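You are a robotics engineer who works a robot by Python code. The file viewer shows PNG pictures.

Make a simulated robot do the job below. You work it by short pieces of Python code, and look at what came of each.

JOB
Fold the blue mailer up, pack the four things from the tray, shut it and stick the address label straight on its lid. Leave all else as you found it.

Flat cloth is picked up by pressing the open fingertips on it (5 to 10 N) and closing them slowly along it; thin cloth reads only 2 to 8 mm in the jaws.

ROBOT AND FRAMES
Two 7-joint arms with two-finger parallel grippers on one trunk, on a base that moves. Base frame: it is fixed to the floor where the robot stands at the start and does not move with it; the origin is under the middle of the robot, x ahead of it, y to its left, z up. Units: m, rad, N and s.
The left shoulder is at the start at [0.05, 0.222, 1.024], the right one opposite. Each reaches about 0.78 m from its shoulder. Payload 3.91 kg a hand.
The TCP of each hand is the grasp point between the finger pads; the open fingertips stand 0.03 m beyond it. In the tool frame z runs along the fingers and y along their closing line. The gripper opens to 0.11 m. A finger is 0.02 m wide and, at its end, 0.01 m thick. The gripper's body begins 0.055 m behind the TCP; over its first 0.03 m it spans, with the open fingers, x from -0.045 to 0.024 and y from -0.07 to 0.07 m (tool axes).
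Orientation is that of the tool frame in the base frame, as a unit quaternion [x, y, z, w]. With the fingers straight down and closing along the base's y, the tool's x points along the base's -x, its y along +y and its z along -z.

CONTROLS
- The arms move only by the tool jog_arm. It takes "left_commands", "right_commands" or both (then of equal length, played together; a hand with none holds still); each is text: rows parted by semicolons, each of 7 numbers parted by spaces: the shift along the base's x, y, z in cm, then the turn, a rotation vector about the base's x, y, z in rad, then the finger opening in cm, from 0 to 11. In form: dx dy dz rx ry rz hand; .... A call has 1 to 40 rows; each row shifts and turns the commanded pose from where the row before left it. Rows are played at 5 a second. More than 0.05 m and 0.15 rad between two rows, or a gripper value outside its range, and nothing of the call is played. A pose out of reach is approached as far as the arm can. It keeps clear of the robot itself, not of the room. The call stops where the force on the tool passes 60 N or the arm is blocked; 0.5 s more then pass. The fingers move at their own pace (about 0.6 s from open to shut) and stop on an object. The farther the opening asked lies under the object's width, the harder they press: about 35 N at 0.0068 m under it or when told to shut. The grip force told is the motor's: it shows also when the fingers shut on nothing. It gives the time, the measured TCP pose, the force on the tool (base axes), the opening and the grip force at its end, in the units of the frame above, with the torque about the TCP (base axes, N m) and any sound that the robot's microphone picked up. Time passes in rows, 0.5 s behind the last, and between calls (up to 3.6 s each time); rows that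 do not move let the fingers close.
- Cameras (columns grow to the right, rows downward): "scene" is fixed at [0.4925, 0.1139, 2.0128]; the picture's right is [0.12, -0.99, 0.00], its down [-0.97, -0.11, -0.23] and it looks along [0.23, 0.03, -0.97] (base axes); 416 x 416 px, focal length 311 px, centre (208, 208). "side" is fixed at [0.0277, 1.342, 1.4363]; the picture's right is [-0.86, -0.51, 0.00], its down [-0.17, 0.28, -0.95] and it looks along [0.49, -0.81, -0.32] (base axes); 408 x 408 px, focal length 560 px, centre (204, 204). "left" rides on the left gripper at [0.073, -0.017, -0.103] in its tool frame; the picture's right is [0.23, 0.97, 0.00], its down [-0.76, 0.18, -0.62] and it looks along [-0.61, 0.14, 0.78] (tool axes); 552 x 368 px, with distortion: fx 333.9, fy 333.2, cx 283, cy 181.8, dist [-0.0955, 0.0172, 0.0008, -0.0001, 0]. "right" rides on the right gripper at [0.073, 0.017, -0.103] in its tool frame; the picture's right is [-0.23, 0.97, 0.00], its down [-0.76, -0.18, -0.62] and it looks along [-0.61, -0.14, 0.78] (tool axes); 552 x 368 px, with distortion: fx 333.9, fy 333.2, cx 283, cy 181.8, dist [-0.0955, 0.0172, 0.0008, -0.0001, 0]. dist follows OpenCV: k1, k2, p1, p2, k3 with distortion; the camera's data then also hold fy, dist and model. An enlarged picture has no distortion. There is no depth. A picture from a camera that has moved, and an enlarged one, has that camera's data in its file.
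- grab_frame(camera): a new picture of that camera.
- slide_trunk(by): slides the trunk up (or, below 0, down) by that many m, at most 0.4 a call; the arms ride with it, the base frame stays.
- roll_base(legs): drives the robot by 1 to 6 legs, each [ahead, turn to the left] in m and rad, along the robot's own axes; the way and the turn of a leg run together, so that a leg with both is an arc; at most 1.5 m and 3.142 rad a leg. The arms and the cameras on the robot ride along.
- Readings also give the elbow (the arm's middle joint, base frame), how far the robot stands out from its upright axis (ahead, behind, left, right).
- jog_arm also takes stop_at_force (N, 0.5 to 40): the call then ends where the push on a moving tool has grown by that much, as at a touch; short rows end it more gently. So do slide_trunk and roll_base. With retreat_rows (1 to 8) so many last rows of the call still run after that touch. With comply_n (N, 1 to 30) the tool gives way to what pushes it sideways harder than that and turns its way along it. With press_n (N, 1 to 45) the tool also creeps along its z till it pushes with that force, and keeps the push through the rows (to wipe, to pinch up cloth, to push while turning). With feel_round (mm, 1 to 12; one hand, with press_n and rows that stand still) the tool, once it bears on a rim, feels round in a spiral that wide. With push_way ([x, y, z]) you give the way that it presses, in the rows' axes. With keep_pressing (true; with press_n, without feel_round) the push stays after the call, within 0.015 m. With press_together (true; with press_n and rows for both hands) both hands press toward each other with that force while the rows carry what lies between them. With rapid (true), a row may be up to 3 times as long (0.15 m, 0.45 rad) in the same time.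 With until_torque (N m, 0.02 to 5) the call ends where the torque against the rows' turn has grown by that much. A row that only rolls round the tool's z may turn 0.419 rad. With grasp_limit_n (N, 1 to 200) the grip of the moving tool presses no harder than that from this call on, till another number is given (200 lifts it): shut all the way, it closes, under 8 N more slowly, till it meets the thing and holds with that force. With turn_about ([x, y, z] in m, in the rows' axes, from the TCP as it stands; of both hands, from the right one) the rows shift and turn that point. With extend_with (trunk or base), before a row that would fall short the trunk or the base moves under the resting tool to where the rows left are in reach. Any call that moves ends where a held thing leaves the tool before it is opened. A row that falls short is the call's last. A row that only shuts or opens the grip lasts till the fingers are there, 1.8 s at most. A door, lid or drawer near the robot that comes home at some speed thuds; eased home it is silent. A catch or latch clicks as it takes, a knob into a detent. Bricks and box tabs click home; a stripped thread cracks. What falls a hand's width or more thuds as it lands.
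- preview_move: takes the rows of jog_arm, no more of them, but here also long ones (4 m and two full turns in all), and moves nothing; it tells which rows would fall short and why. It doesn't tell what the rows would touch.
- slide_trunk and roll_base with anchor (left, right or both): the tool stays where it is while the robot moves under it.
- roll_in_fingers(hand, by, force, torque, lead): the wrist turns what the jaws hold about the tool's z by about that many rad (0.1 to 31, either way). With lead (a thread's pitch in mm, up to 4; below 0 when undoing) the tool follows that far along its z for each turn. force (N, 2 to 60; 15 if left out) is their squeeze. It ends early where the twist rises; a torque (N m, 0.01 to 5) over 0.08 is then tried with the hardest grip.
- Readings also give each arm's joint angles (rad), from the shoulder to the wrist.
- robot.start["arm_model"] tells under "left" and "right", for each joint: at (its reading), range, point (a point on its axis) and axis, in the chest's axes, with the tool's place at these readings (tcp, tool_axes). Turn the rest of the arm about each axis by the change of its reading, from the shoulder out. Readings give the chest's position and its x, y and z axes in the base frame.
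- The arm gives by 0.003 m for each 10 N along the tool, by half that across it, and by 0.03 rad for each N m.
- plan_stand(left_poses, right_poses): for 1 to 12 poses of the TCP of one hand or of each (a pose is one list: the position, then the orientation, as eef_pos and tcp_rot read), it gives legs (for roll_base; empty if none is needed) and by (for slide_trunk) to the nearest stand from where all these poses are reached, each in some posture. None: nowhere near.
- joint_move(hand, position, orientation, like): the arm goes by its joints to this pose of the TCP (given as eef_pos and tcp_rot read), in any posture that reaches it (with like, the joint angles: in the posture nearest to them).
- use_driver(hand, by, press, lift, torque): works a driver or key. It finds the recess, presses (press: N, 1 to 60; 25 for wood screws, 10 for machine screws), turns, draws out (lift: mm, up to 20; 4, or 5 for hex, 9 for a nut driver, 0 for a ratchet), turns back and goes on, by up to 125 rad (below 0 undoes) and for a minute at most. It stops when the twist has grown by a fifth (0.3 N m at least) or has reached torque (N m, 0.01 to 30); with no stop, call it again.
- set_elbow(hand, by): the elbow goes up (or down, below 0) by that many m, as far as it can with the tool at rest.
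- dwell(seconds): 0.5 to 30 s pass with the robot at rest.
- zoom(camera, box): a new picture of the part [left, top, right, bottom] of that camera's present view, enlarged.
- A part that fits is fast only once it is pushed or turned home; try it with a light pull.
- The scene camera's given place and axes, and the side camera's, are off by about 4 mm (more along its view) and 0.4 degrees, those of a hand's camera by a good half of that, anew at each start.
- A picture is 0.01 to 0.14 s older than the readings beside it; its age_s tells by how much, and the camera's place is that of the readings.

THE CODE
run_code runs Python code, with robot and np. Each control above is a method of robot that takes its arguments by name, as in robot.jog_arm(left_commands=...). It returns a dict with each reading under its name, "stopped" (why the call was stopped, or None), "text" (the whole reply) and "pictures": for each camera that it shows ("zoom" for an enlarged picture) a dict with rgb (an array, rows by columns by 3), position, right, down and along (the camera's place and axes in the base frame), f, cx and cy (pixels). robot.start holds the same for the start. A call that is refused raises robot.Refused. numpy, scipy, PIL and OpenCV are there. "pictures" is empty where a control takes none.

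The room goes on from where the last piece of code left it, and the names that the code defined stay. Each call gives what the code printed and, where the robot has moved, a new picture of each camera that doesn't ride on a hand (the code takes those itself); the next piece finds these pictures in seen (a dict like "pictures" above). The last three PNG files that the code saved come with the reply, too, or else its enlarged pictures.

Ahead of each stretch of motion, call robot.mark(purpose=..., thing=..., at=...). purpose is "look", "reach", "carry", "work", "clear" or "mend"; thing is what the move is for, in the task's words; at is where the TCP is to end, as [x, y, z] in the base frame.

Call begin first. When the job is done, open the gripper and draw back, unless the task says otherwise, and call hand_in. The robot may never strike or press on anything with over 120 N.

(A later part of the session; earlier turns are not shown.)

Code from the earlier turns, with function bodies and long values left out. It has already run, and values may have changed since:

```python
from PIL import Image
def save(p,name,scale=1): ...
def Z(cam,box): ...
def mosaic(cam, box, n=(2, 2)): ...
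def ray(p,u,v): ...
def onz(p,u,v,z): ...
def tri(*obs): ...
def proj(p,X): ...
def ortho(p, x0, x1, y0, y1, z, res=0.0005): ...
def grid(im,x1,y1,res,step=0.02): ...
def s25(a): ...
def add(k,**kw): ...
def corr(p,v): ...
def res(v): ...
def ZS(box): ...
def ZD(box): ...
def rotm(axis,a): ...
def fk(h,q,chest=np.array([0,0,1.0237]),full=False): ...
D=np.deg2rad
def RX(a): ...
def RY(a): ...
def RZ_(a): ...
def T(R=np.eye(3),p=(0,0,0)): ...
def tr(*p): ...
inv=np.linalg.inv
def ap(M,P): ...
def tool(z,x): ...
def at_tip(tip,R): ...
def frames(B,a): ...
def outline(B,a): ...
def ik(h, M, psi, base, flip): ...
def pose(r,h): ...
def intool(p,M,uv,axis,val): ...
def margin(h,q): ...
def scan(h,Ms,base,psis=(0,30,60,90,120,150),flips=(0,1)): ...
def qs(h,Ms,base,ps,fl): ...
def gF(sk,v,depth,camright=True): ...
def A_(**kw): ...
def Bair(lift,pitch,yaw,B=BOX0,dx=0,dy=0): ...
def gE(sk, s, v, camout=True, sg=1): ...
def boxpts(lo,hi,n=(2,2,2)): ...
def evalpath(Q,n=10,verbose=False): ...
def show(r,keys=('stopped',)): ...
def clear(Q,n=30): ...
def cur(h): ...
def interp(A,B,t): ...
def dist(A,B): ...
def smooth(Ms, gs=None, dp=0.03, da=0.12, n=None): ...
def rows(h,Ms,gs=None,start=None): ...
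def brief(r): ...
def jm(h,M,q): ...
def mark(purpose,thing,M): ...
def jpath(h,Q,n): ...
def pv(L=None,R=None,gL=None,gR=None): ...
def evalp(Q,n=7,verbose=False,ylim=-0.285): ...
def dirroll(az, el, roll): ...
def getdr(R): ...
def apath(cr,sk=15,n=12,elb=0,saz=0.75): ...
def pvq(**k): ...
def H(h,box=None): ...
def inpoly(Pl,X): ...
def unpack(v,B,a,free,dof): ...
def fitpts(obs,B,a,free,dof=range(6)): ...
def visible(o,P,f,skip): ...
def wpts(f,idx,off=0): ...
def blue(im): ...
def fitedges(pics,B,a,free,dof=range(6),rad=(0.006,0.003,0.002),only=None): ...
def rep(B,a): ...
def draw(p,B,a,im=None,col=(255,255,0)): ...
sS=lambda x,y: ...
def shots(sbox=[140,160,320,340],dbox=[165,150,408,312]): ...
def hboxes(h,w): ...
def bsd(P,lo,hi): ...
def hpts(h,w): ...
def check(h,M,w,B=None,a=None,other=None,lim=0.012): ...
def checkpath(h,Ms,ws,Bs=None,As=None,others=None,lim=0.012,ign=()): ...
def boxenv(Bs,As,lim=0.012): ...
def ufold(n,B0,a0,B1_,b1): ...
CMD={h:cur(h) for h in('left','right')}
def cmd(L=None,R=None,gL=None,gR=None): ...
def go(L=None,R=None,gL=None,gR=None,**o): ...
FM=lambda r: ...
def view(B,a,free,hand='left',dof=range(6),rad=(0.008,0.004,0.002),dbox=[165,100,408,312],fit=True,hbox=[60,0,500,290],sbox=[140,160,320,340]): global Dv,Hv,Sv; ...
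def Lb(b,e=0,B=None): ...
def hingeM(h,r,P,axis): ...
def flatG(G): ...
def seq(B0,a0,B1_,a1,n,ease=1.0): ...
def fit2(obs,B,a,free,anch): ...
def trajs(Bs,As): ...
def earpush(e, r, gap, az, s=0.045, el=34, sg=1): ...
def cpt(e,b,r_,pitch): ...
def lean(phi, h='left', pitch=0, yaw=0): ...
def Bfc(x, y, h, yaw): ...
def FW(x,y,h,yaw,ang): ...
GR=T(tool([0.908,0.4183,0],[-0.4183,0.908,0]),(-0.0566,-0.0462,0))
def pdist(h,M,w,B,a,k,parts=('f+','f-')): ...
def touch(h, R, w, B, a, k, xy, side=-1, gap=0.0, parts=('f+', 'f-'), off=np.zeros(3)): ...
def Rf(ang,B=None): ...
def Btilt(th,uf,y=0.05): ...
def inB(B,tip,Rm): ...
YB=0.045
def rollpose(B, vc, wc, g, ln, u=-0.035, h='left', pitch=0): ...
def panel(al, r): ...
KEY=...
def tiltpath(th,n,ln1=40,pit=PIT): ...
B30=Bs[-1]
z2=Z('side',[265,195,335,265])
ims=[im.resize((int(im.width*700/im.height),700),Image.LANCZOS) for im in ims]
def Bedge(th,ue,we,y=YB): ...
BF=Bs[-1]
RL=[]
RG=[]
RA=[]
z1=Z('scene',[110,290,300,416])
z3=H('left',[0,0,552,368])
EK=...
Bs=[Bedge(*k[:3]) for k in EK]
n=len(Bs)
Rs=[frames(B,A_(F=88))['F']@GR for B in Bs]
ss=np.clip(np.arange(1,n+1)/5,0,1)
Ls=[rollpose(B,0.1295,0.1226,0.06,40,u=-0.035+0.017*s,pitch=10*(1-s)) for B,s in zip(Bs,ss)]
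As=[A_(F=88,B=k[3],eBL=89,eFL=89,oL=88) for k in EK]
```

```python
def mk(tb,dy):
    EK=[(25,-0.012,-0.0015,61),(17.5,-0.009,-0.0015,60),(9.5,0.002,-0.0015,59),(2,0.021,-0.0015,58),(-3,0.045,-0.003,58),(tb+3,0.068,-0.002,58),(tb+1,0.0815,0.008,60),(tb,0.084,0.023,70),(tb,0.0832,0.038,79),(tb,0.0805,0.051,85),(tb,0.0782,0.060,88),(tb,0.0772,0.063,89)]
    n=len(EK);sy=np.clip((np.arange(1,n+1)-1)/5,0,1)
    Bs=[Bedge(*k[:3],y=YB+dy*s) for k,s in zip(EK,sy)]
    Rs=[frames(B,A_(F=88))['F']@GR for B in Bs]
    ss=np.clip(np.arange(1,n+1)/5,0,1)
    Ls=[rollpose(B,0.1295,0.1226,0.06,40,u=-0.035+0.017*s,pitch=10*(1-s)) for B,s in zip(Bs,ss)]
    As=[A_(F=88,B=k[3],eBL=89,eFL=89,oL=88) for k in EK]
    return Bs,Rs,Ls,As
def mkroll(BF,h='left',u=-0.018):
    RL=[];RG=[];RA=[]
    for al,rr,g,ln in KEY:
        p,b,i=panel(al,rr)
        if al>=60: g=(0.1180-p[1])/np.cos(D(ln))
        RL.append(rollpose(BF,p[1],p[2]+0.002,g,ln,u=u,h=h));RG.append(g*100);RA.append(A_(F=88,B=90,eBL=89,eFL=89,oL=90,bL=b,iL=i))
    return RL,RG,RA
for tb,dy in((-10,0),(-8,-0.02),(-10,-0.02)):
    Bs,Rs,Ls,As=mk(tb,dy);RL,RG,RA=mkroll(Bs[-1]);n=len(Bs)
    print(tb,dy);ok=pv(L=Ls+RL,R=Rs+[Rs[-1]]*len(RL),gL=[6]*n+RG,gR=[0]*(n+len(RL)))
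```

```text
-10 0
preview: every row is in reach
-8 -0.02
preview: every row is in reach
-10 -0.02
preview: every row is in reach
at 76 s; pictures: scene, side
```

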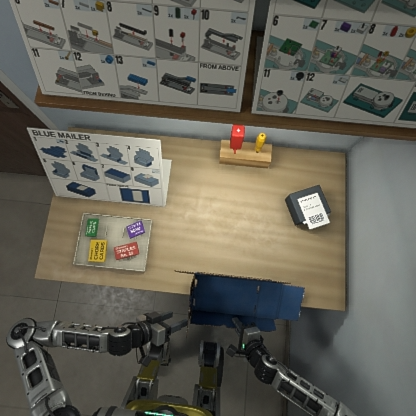

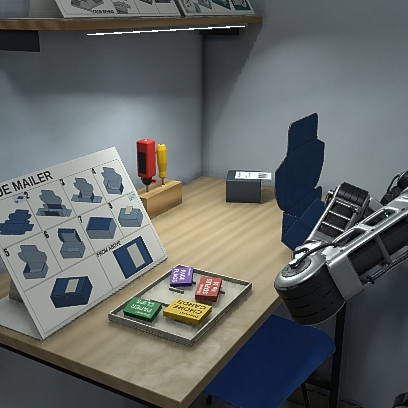

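```python
Bs,Rs,Ls,As=mk(-11,0);n=len(Bs);BF=Bs[-1]
print([round(dist(a_,b_)[1],3) for a_,b_ in zip([CMD['right']]+Rs[:-1],Rs)])
w1=checkpath('left',Ls,6,Bs,As,[('right',M,0.0025) for M in Rs]);w2=checkpath('right',Rs,0.25,Bs,As)
assert pv(L=Ls,R=Rs,gL=[6]*n,gR=[0]*n)
mark('work','blue mailer: back wall upright against the table edge',Rs[-1])
r=go(L=Ls,R=Rs,gL=[6]*n,gR=[0]*n)
Bv,av=view(BF,A_(F=88,B=89,eBL=89,eFL=89,oL=88),['B'],fit=False,dbox=[208,130,408,330],sbox=[150,210,330,390])
```

```text
[0.087, 0.131, 0.14, 0.131, 0.087, 0.087, 0.035, 0.017, 0.0, 0.0, 0.0, 0.0]
 clearance left (mm,row): {'f-:iL': (0, 1)}
 clearance right (mm,row): {'f+:F': (0, 1), 'f-:F': (0, 1)}
preview: every row is in reach
t 78.5 stopped None chest [0.0616, 0.1915, 1.1796]
  left [0.3591, 0.2167, 0.9386] F [-0.1, 0.4, -0.3] M [-0.01, 0.05, 0.04] w 0.0594 gf 0.0 q [0.913, 0.784, -1.229, 2.204, 1.466, -1.073, 1.326] el [0.2911, 0.6117, 1.0491]
  right [0.2914, -0.0048, 0.8815] F [-0.9, -0.5, -0.5] M [0.02, 0.04, 0.0] w 0.0024 gf 34.8 q [0.661, 1.365, -1.183, 2.4, 1.463, -1.089, 2.508] el [0.1664, -0.3164, 1.1213]
  >> left joints allow a turn about the tool's z of: [4.363, -1.745]
  >> right joints allow a turn about the tool's z of: [0.349, -5.411]
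   err left [0.5 1.3 0.3] mm 0.004 rad
   err right [-0.7 -1.   0.6] mm 0.006 rad
box [0.3551 0.0435 0.8109] rpy [-0.   11.    0.97] {'F': 88.0, 'B': 89.0, 'eFL': 89.0, 'eBL': 89.0, 'oL': 88.0}
at 79 s; pictures: scene, side, a.png, b.png
```

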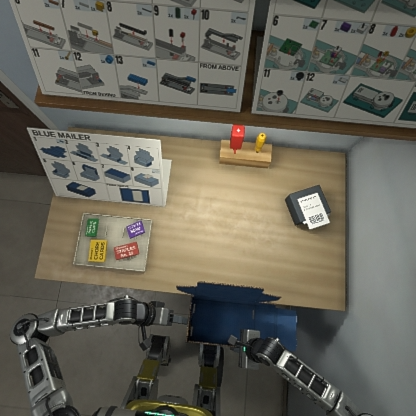

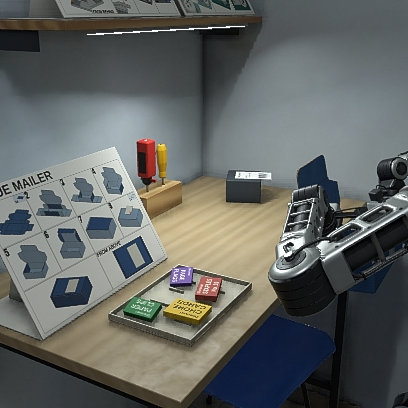

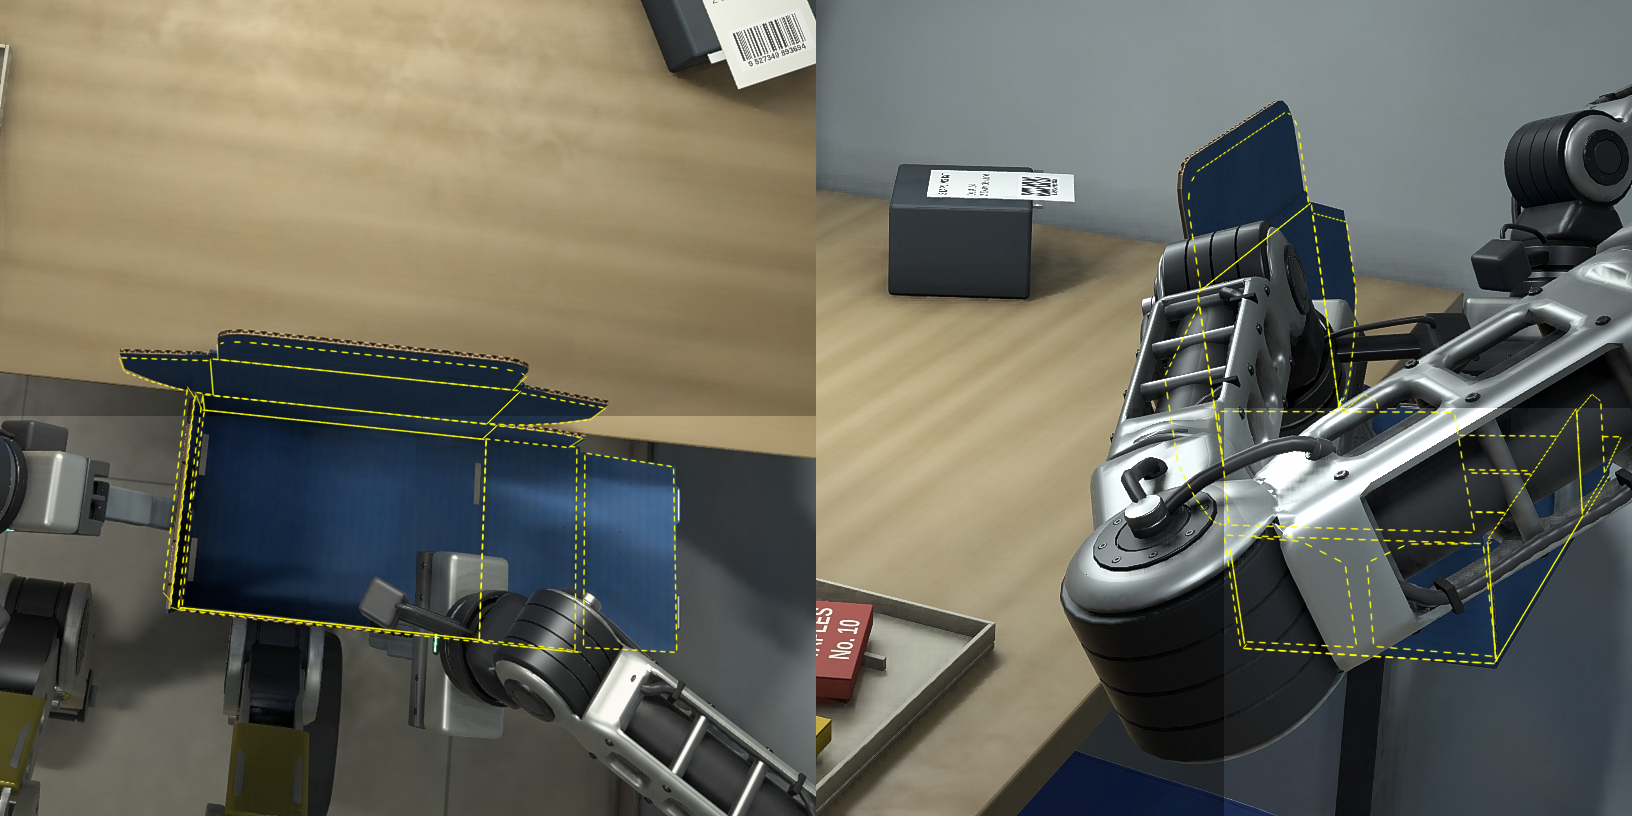

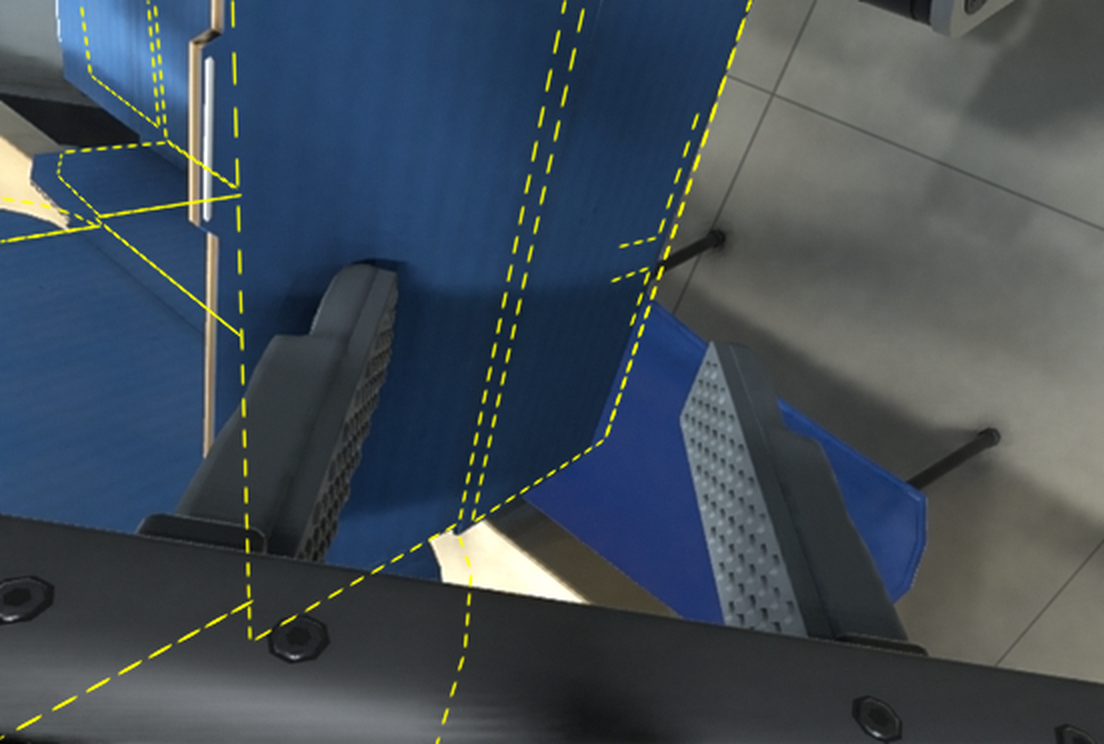

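```python
Bv,av=view(BF,A_(F=90,B=86,eBL=89,eFL=89,oL=88),['F','B','oL'],hand='right',rad=(0.006,0.004,0.002),dbox=[208,130,408,330],sbox=[150,210,330,390],hbox=[0,0,552,368])
print(inv(BF)@Bv)
print(ap(inv(Bv),(0.4428,0.05,0.858)))
z1=Z('scene',[178,285,238,345]);z3=H('left',[0,0,552,368])
Image.fromarray(np.hstack([np.array(Image.fromarray(z1['rgb']).resize((736,736),Image.LANCZOS)),np.array(Image.fromarray(z3['rgb']).resize((1104,736),Image.LANCZOS))])).save('c.png')
```

```text
edges [343, 180, 11] med mm 0.45
box [0.3558 0.0428 0.812 ] rpy [-0.08  5.9   0.85] {'F': 94.5, 'B': 83.4, 'eFL': 89.0, 'eBL': 89.0, 'oL': 88.2}
[[ 0.996   0.0022 -0.0889  0.0005]
 [-0.0021  1.      0.0011 -0.0007]
 [ 0.0889 -0.001   0.996   0.0012]
 [ 0.      0.      0.      1.    ]]
[0.0819 0.0058 0.0547]
at 79 s; pictures: a.png, b.png, c.png
```

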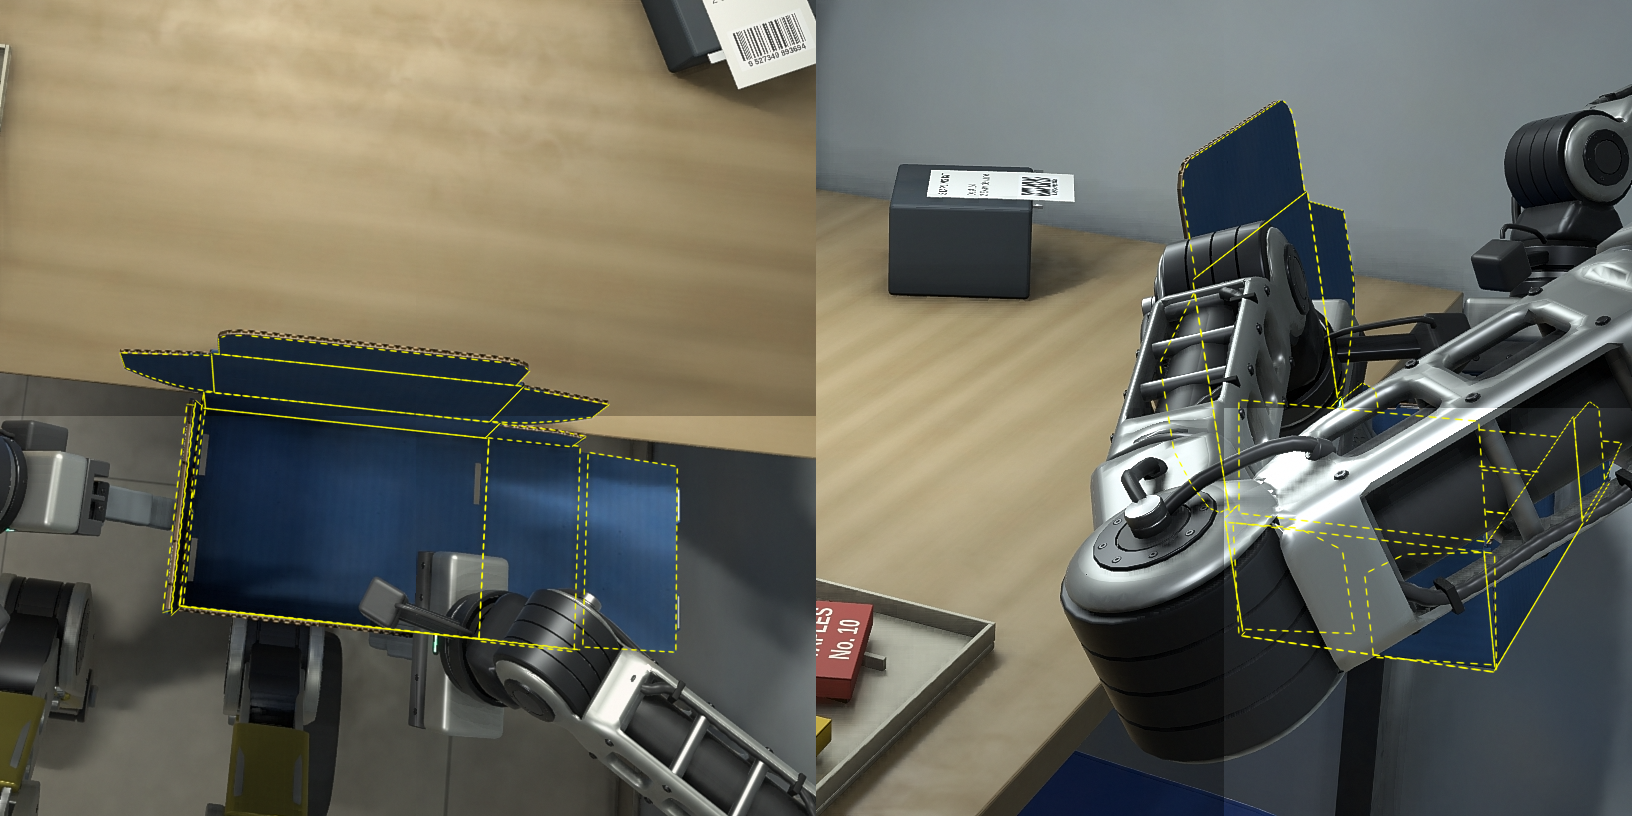

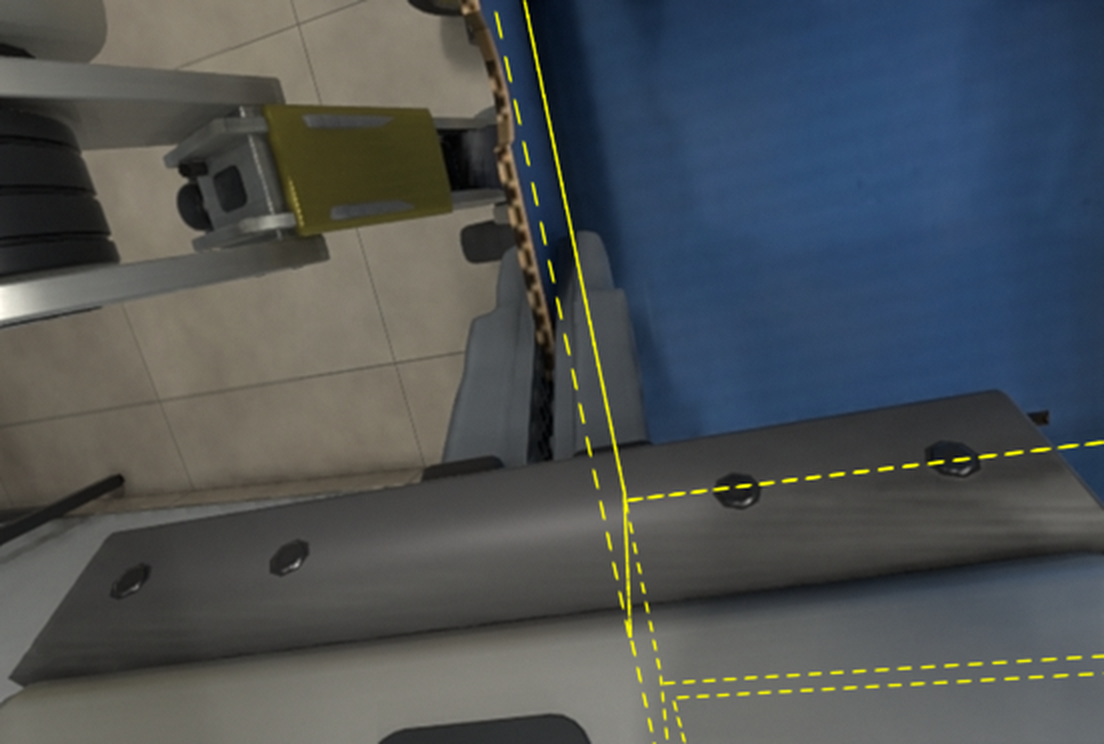

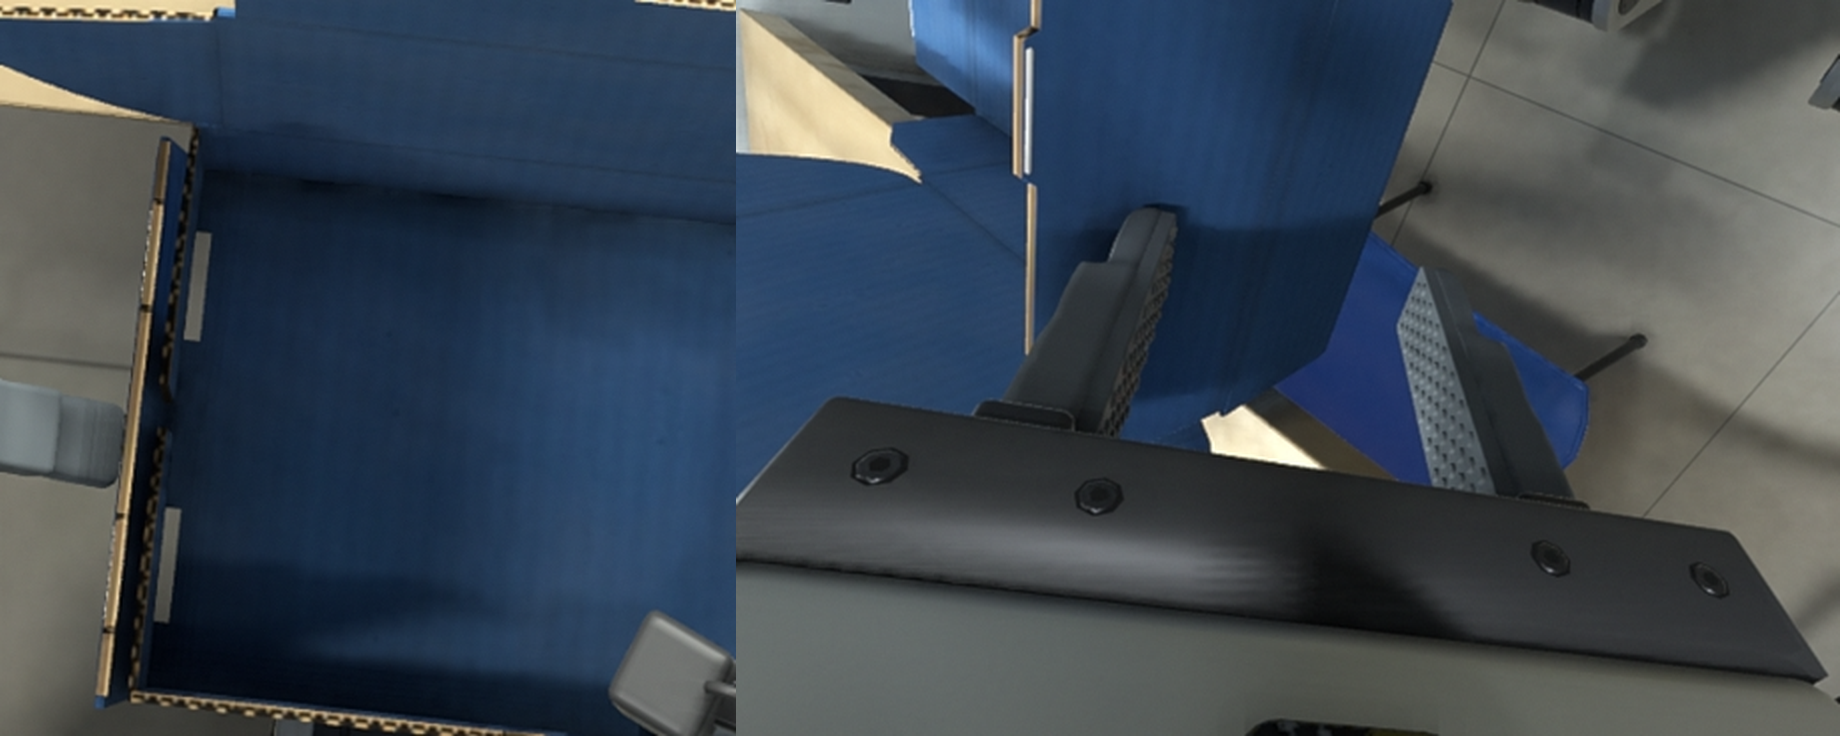

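```python
def mkroll(BF,h='left',u=-0.018,dv=0.0,dw=0.002):
    RL=[];RG=[];RA=[]
    for al,rr,g,ln in KEY:
        p,b,i=panel(al,rr)
        if al<60:g=0.06
        elif al<=90:g=0.06;ln=np.degrees(np.arccos((0.1180-p[1])/g))
        else: g=(0.1180-p[1])/np.cos(D(ln))
        RL.append(rollpose(BF,p[1]+dv,p[2]+dw,g,ln,u=u,h=h));RG.append(round(g*100,2));RA.append(A_(F=88,B=90,eBL=89,eFL=89,oL=90,bL=b,iL=i))
    return RL,RG,RA
RL,RG,RA=mkroll(BF,dv=-0.0015)
k=11
P=RL[:k];G=RG[:k]
print(G,[np.round(dist(a_,b_),3) for a_,b_ in zip([CMD['left']]+P[:-1],P)])
# keep each row's turn under the limit
P2=[];G2=[];prev=CMD['left'];gp=6.0
for M,g in zip(P,G):
    if dist(prev,M)[1]>0.145:
        P2.append(smooth([prev,M],n=2)[0]);G2.append(gp if abs(g-gp)<0.7 else (g+gp)/2)
    P2.append(M);G2.append(g);prev=M;gp=g
print(G2)
assert pv(L=P2,gL=G2)
mark('work','blue mailer: left inner wall',P2[-1])
r=go(L=P2,gL=G2,stop_at_force=10)
Bv,av=view(BF,RA[k-1],['B'],fit=False,dbox=[208,130,408,330],sbox=[150,210,330,390],hbox=[0,0,552,368])
```

```text
[6.0, 6.0, 6.0, 6.0, 6.0, 6.0, 6.0, np.float64(5.65), np.float64(5.09), np.float64(4.32), np.float64(3.35)] [array([0.014, 0.   ]), array([0.012, 0.   ]), array([0.012, 0.   ]), array([0.013, 0.   ]), array([0.014, 0.022]), array([0.009, 0.191]), array([0.01 , 0.096]), array([0.008, 0.119]), array([0.008, 0.105]), array([0.008, 0.087]), array([0.007, 0.07 ])]
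[6.0, 6.0, 6.0, 6.0, 6.0, 6.0, 6.0, 6.0, np.float64(5.65), np.float64(5.09), np.float64(4.32), np.float64(3.35)]
preview: every row is in reach
t 83.3 stopped stopped in row 11 (left hand): the force on the tool changed by as much as was asked; the commanded pose now lies on the row's line, as far along as the tool got chest [0.0617, 0.1911, 1.18]
  left [0.3537, 0.1439, 0.897] F [0.2, 2.8, -1.0] M [0.03, -0.03, 0.01] w 0.0449 gf 2.8 q [1.105, 0.276, -1.463, 1.916, 1.309, -1.449, 1.628] el [0.3726, 0.4765, 1.0486]
  right [0.2893, -0.0097, 0.8812] F [-1.8, -3.0, 0.1] M [0.16, 0.02, 0.02] w 0.0024 gf 35.5 q [0.663, 1.363, -1.185, 2.396, 1.459, -1.115, 2.513] el [0.1663, -0.3189, 1.1229]
  >> left joints allow a turn about the tool's z of: [4.538, -1.571]
  >> stopped in row 11 (left hand): the force on the tool changed by as much as was asked; the commanded pose now lies on the row's line, as far along as the tool got
   err left [ 5.7 -0.8 19.5] mm 0.186 rad
box [0.3551 0.0435 0.8109] rpy [-0.   11.    0.97] {'F': 88.0, 'B': 90.0, 'eFL': 89.0, 'eBL': 89.0, 'oL': 90.0, 'bL': 90.0, 'iL': 60.0}
at 83 s; pictures: scene, side, a.png, b.png
```

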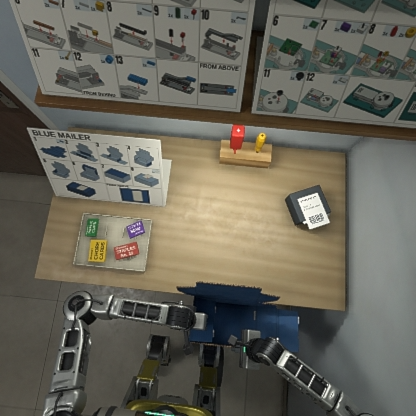

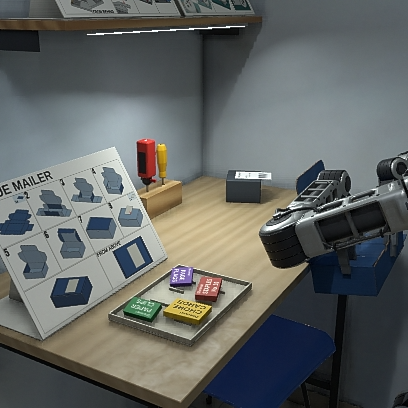

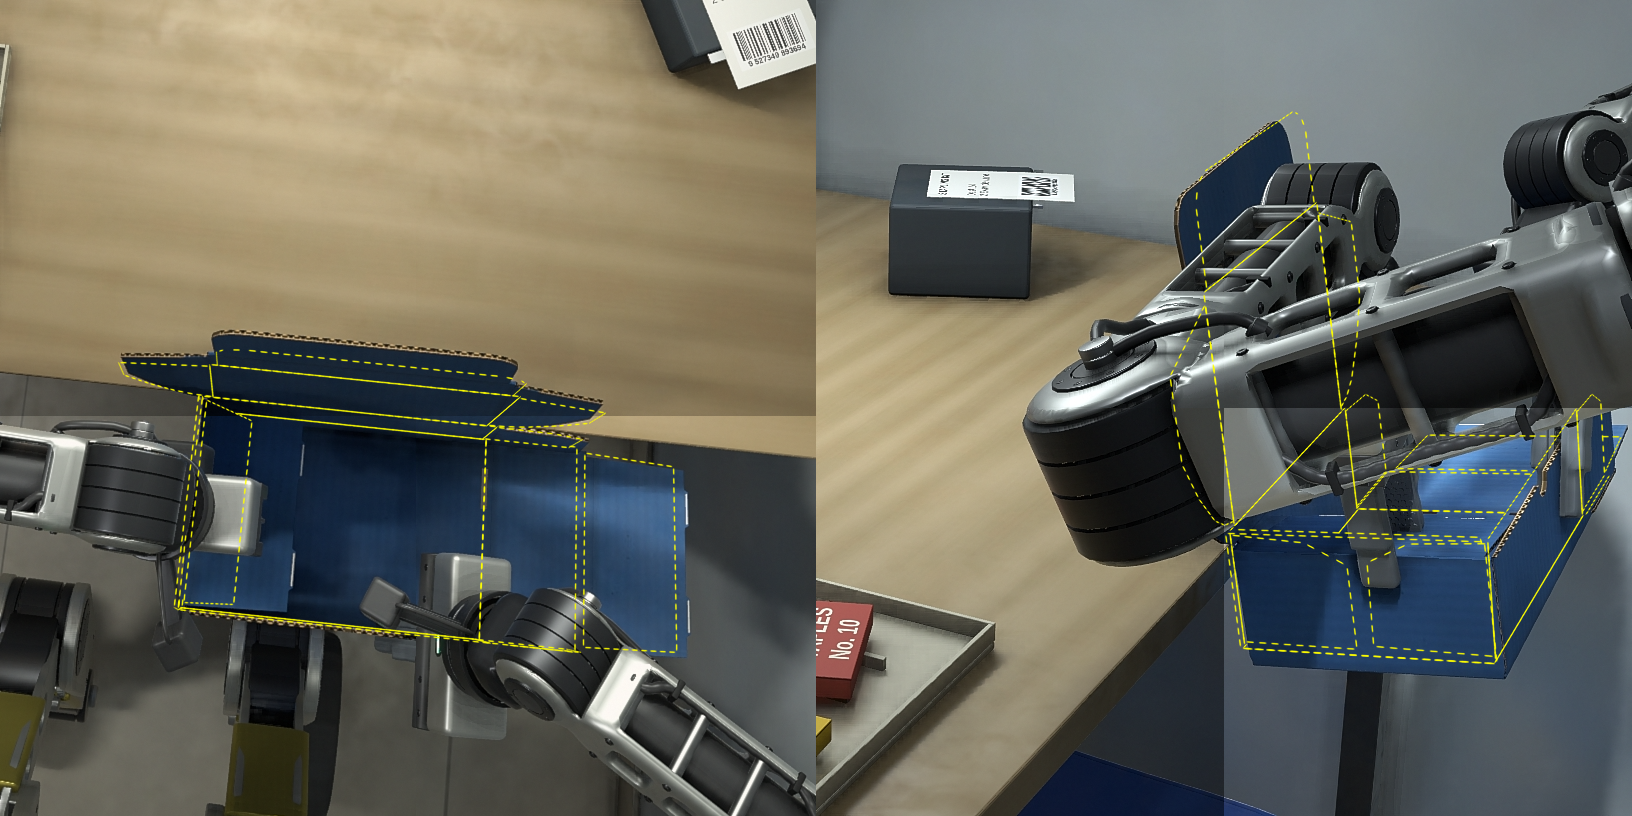

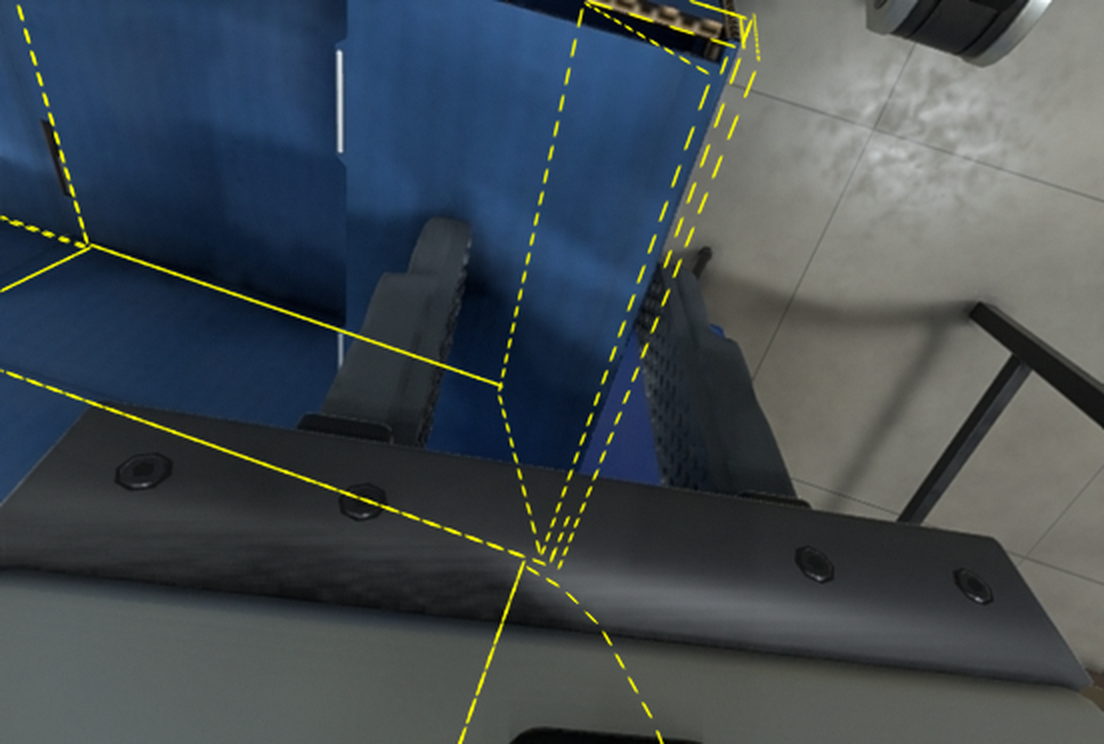

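```python
CMD['right']=cur('right')
B0=BF@tr(0,-0.004,-0.005)@T(RX(D(-3)))@T(RY(D(1)))
Bv,av=view(B0,A_(F=88,B=88,eBL=90,eFL=90,oL=90,bL=70,iL=42),['F','B','iL'],rad=(0.006,0.004,0.002),dbox=[208,130,408,330],sbox=[150,210,330,390],hbox=[0,0,552,368])
print(inv(BF)@Bv)
Bm=Bv@tr(0,0,-0.0015)
print('edge',ap(inv(Bm),(0.4428,0.05,0.858)),ap(inv(Bm),(0.441,0.155,0.858)))
ML=cur('left');g=0.0449
print('tips',ap(inv(Bm),ap(ML,(0,-g/2,0.03))),ap(inv(Bm),ap(ML,(0,g/2,0.03))))
print(inv(frames(Bm,av)['F'])@cur('right'))
z2=Z('side',[300,235,400,310])
Image.fromarray(z2['rgb']).resize((1200,900),Image.LANCZOS).save('c.png')
```

```text
edges [235, 243, 46] med mm 0.5
box [0.3525 0.0361 0.8013] rpy [-2.92  9.03  0.69] {'F': 91.6, 'B': 85.8, 'eFL': 90.0, 'eBL': 90.0, 'oL': 90.0, 'bL': 70.0, 'iL': 39.6}
[[ 0.9994  0.0065 -0.0341 -0.0008]
 [-0.0048  0.9987  0.0502 -0.0073]
 [ 0.0343 -0.05    0.9982 -0.0099]
 [ 0.      0.      0.      1.    ]]
edge [0.0804 0.0092 0.0722] [0.0799 0.1141 0.0775]
tips [-0.0129  0.0751  0.0765] [-0.0135  0.1192  0.0681]
[[-0.4389 -0.013   0.8984 -0.0679]
 [ 0.8985  0.0054  0.439  -0.0485]
 [-0.0105  0.9999  0.0093 -0.0034]
 [ 0.      0.      0.      1.    ]]
at 83 s; pictures: a.png, b.png, c.png
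```

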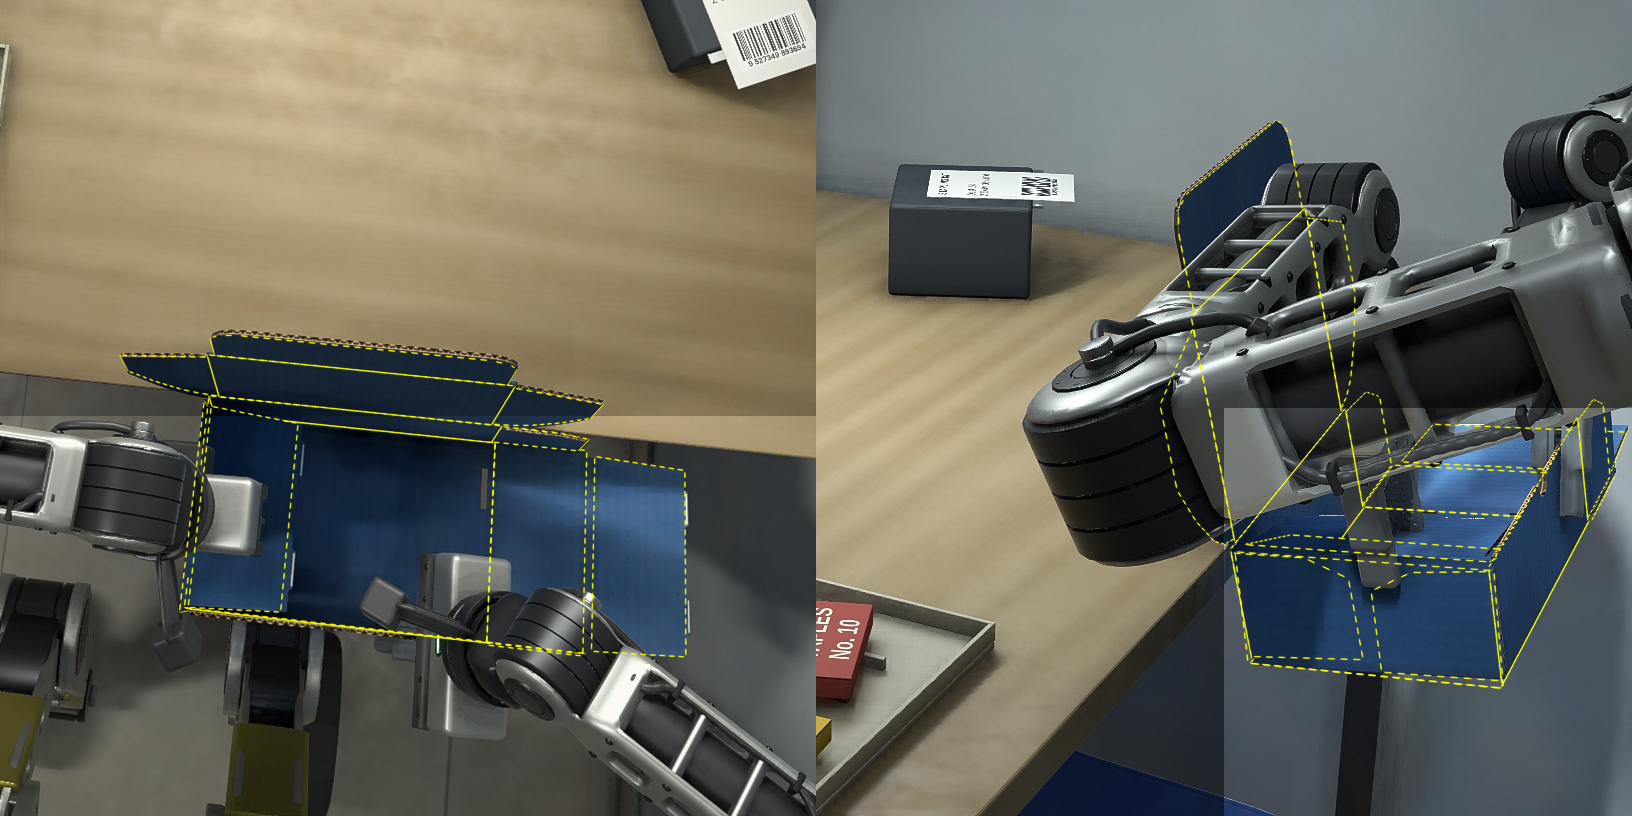

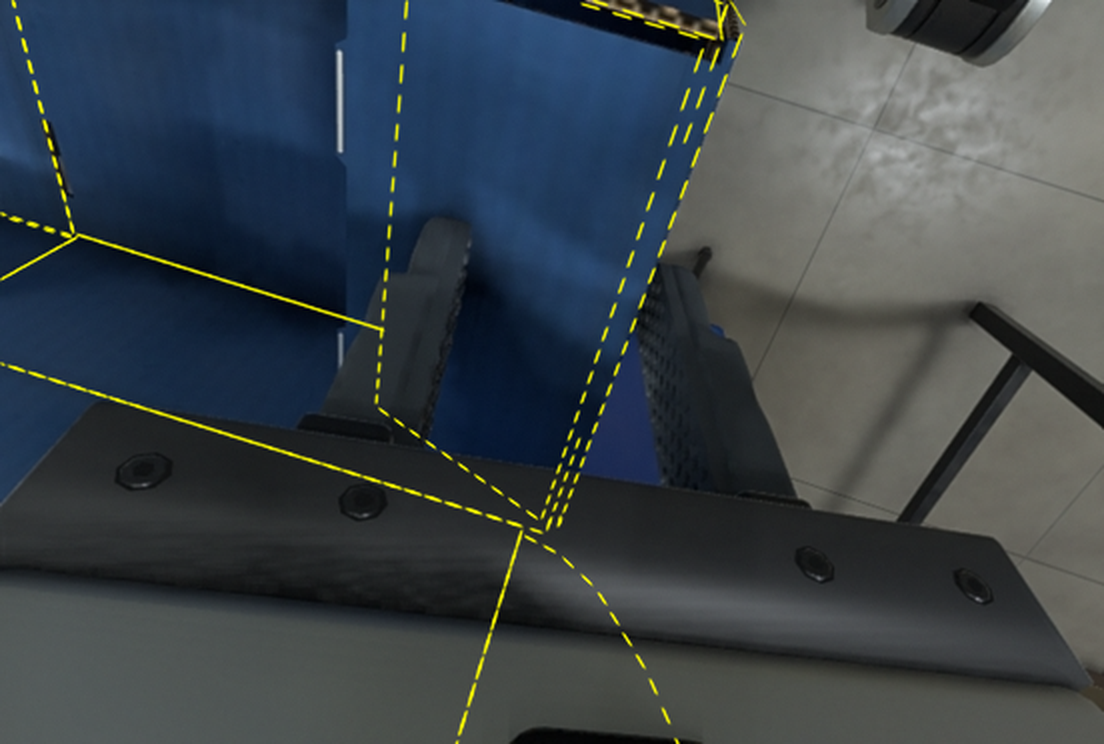

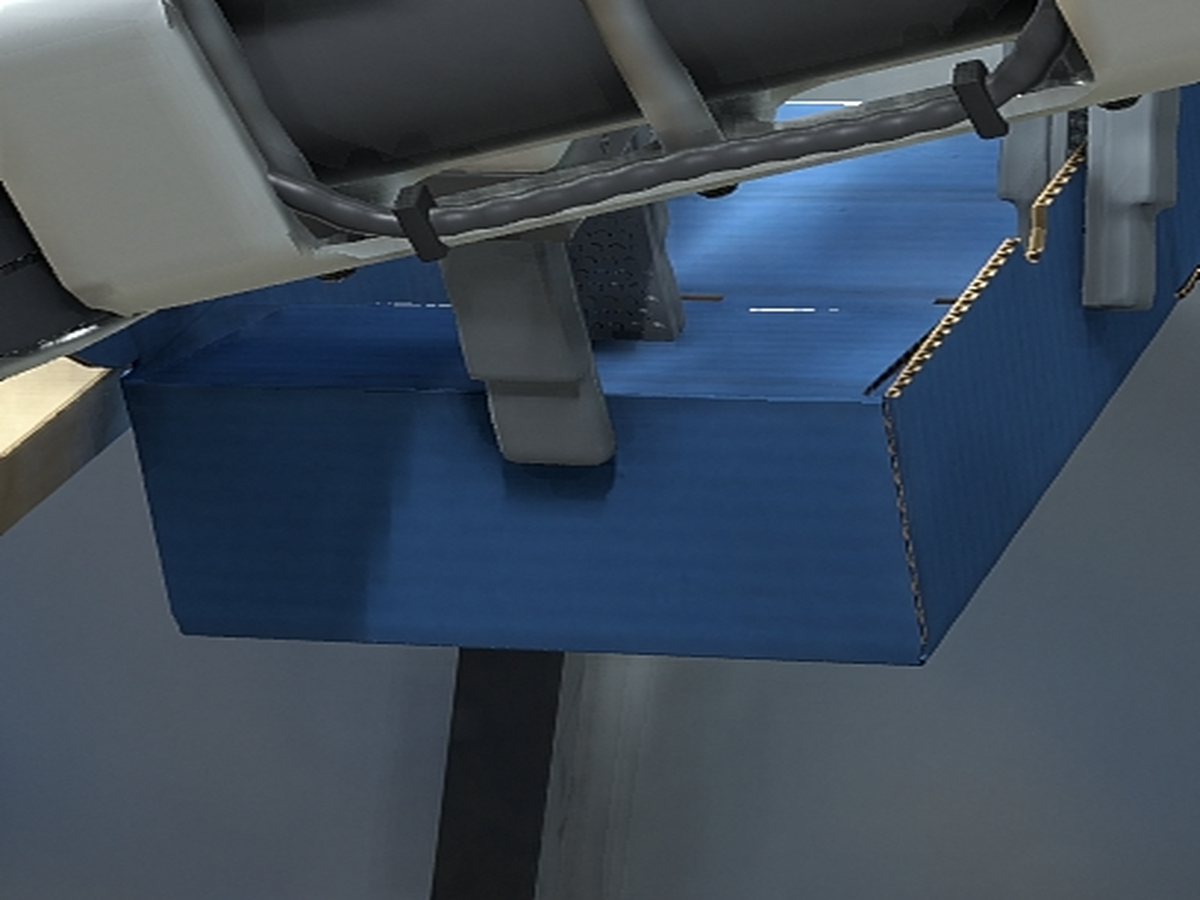

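```python
def big(z,h=700):
    im=Image.fromarray(z['rgb']);return np.array(im.resize((int(im.width*h/im.height),h),Image.LANCZOS))
z1=Z('scene',[186,322,222,358]);z2=Z('scene',[188,286,224,322]);z3=H('left',[270,0,400,90]);z4=H('right',[150,0,400,140]);z5=Z('side',[360,250,392,282]);z6=Z('side',[300,250,332,282])
Image.fromarray(np.hstack([big(z1),big(z2)])).save('a.png')
Image.fromarray(np.hstack([big(z3,500),big(z4,500)])).save('b.png')
Image.fromarray(np.hstack([big(z6),big(z5)])).save('c.png')
```

```text
at 83 s; pictures: a.png, b.png, c.png
```

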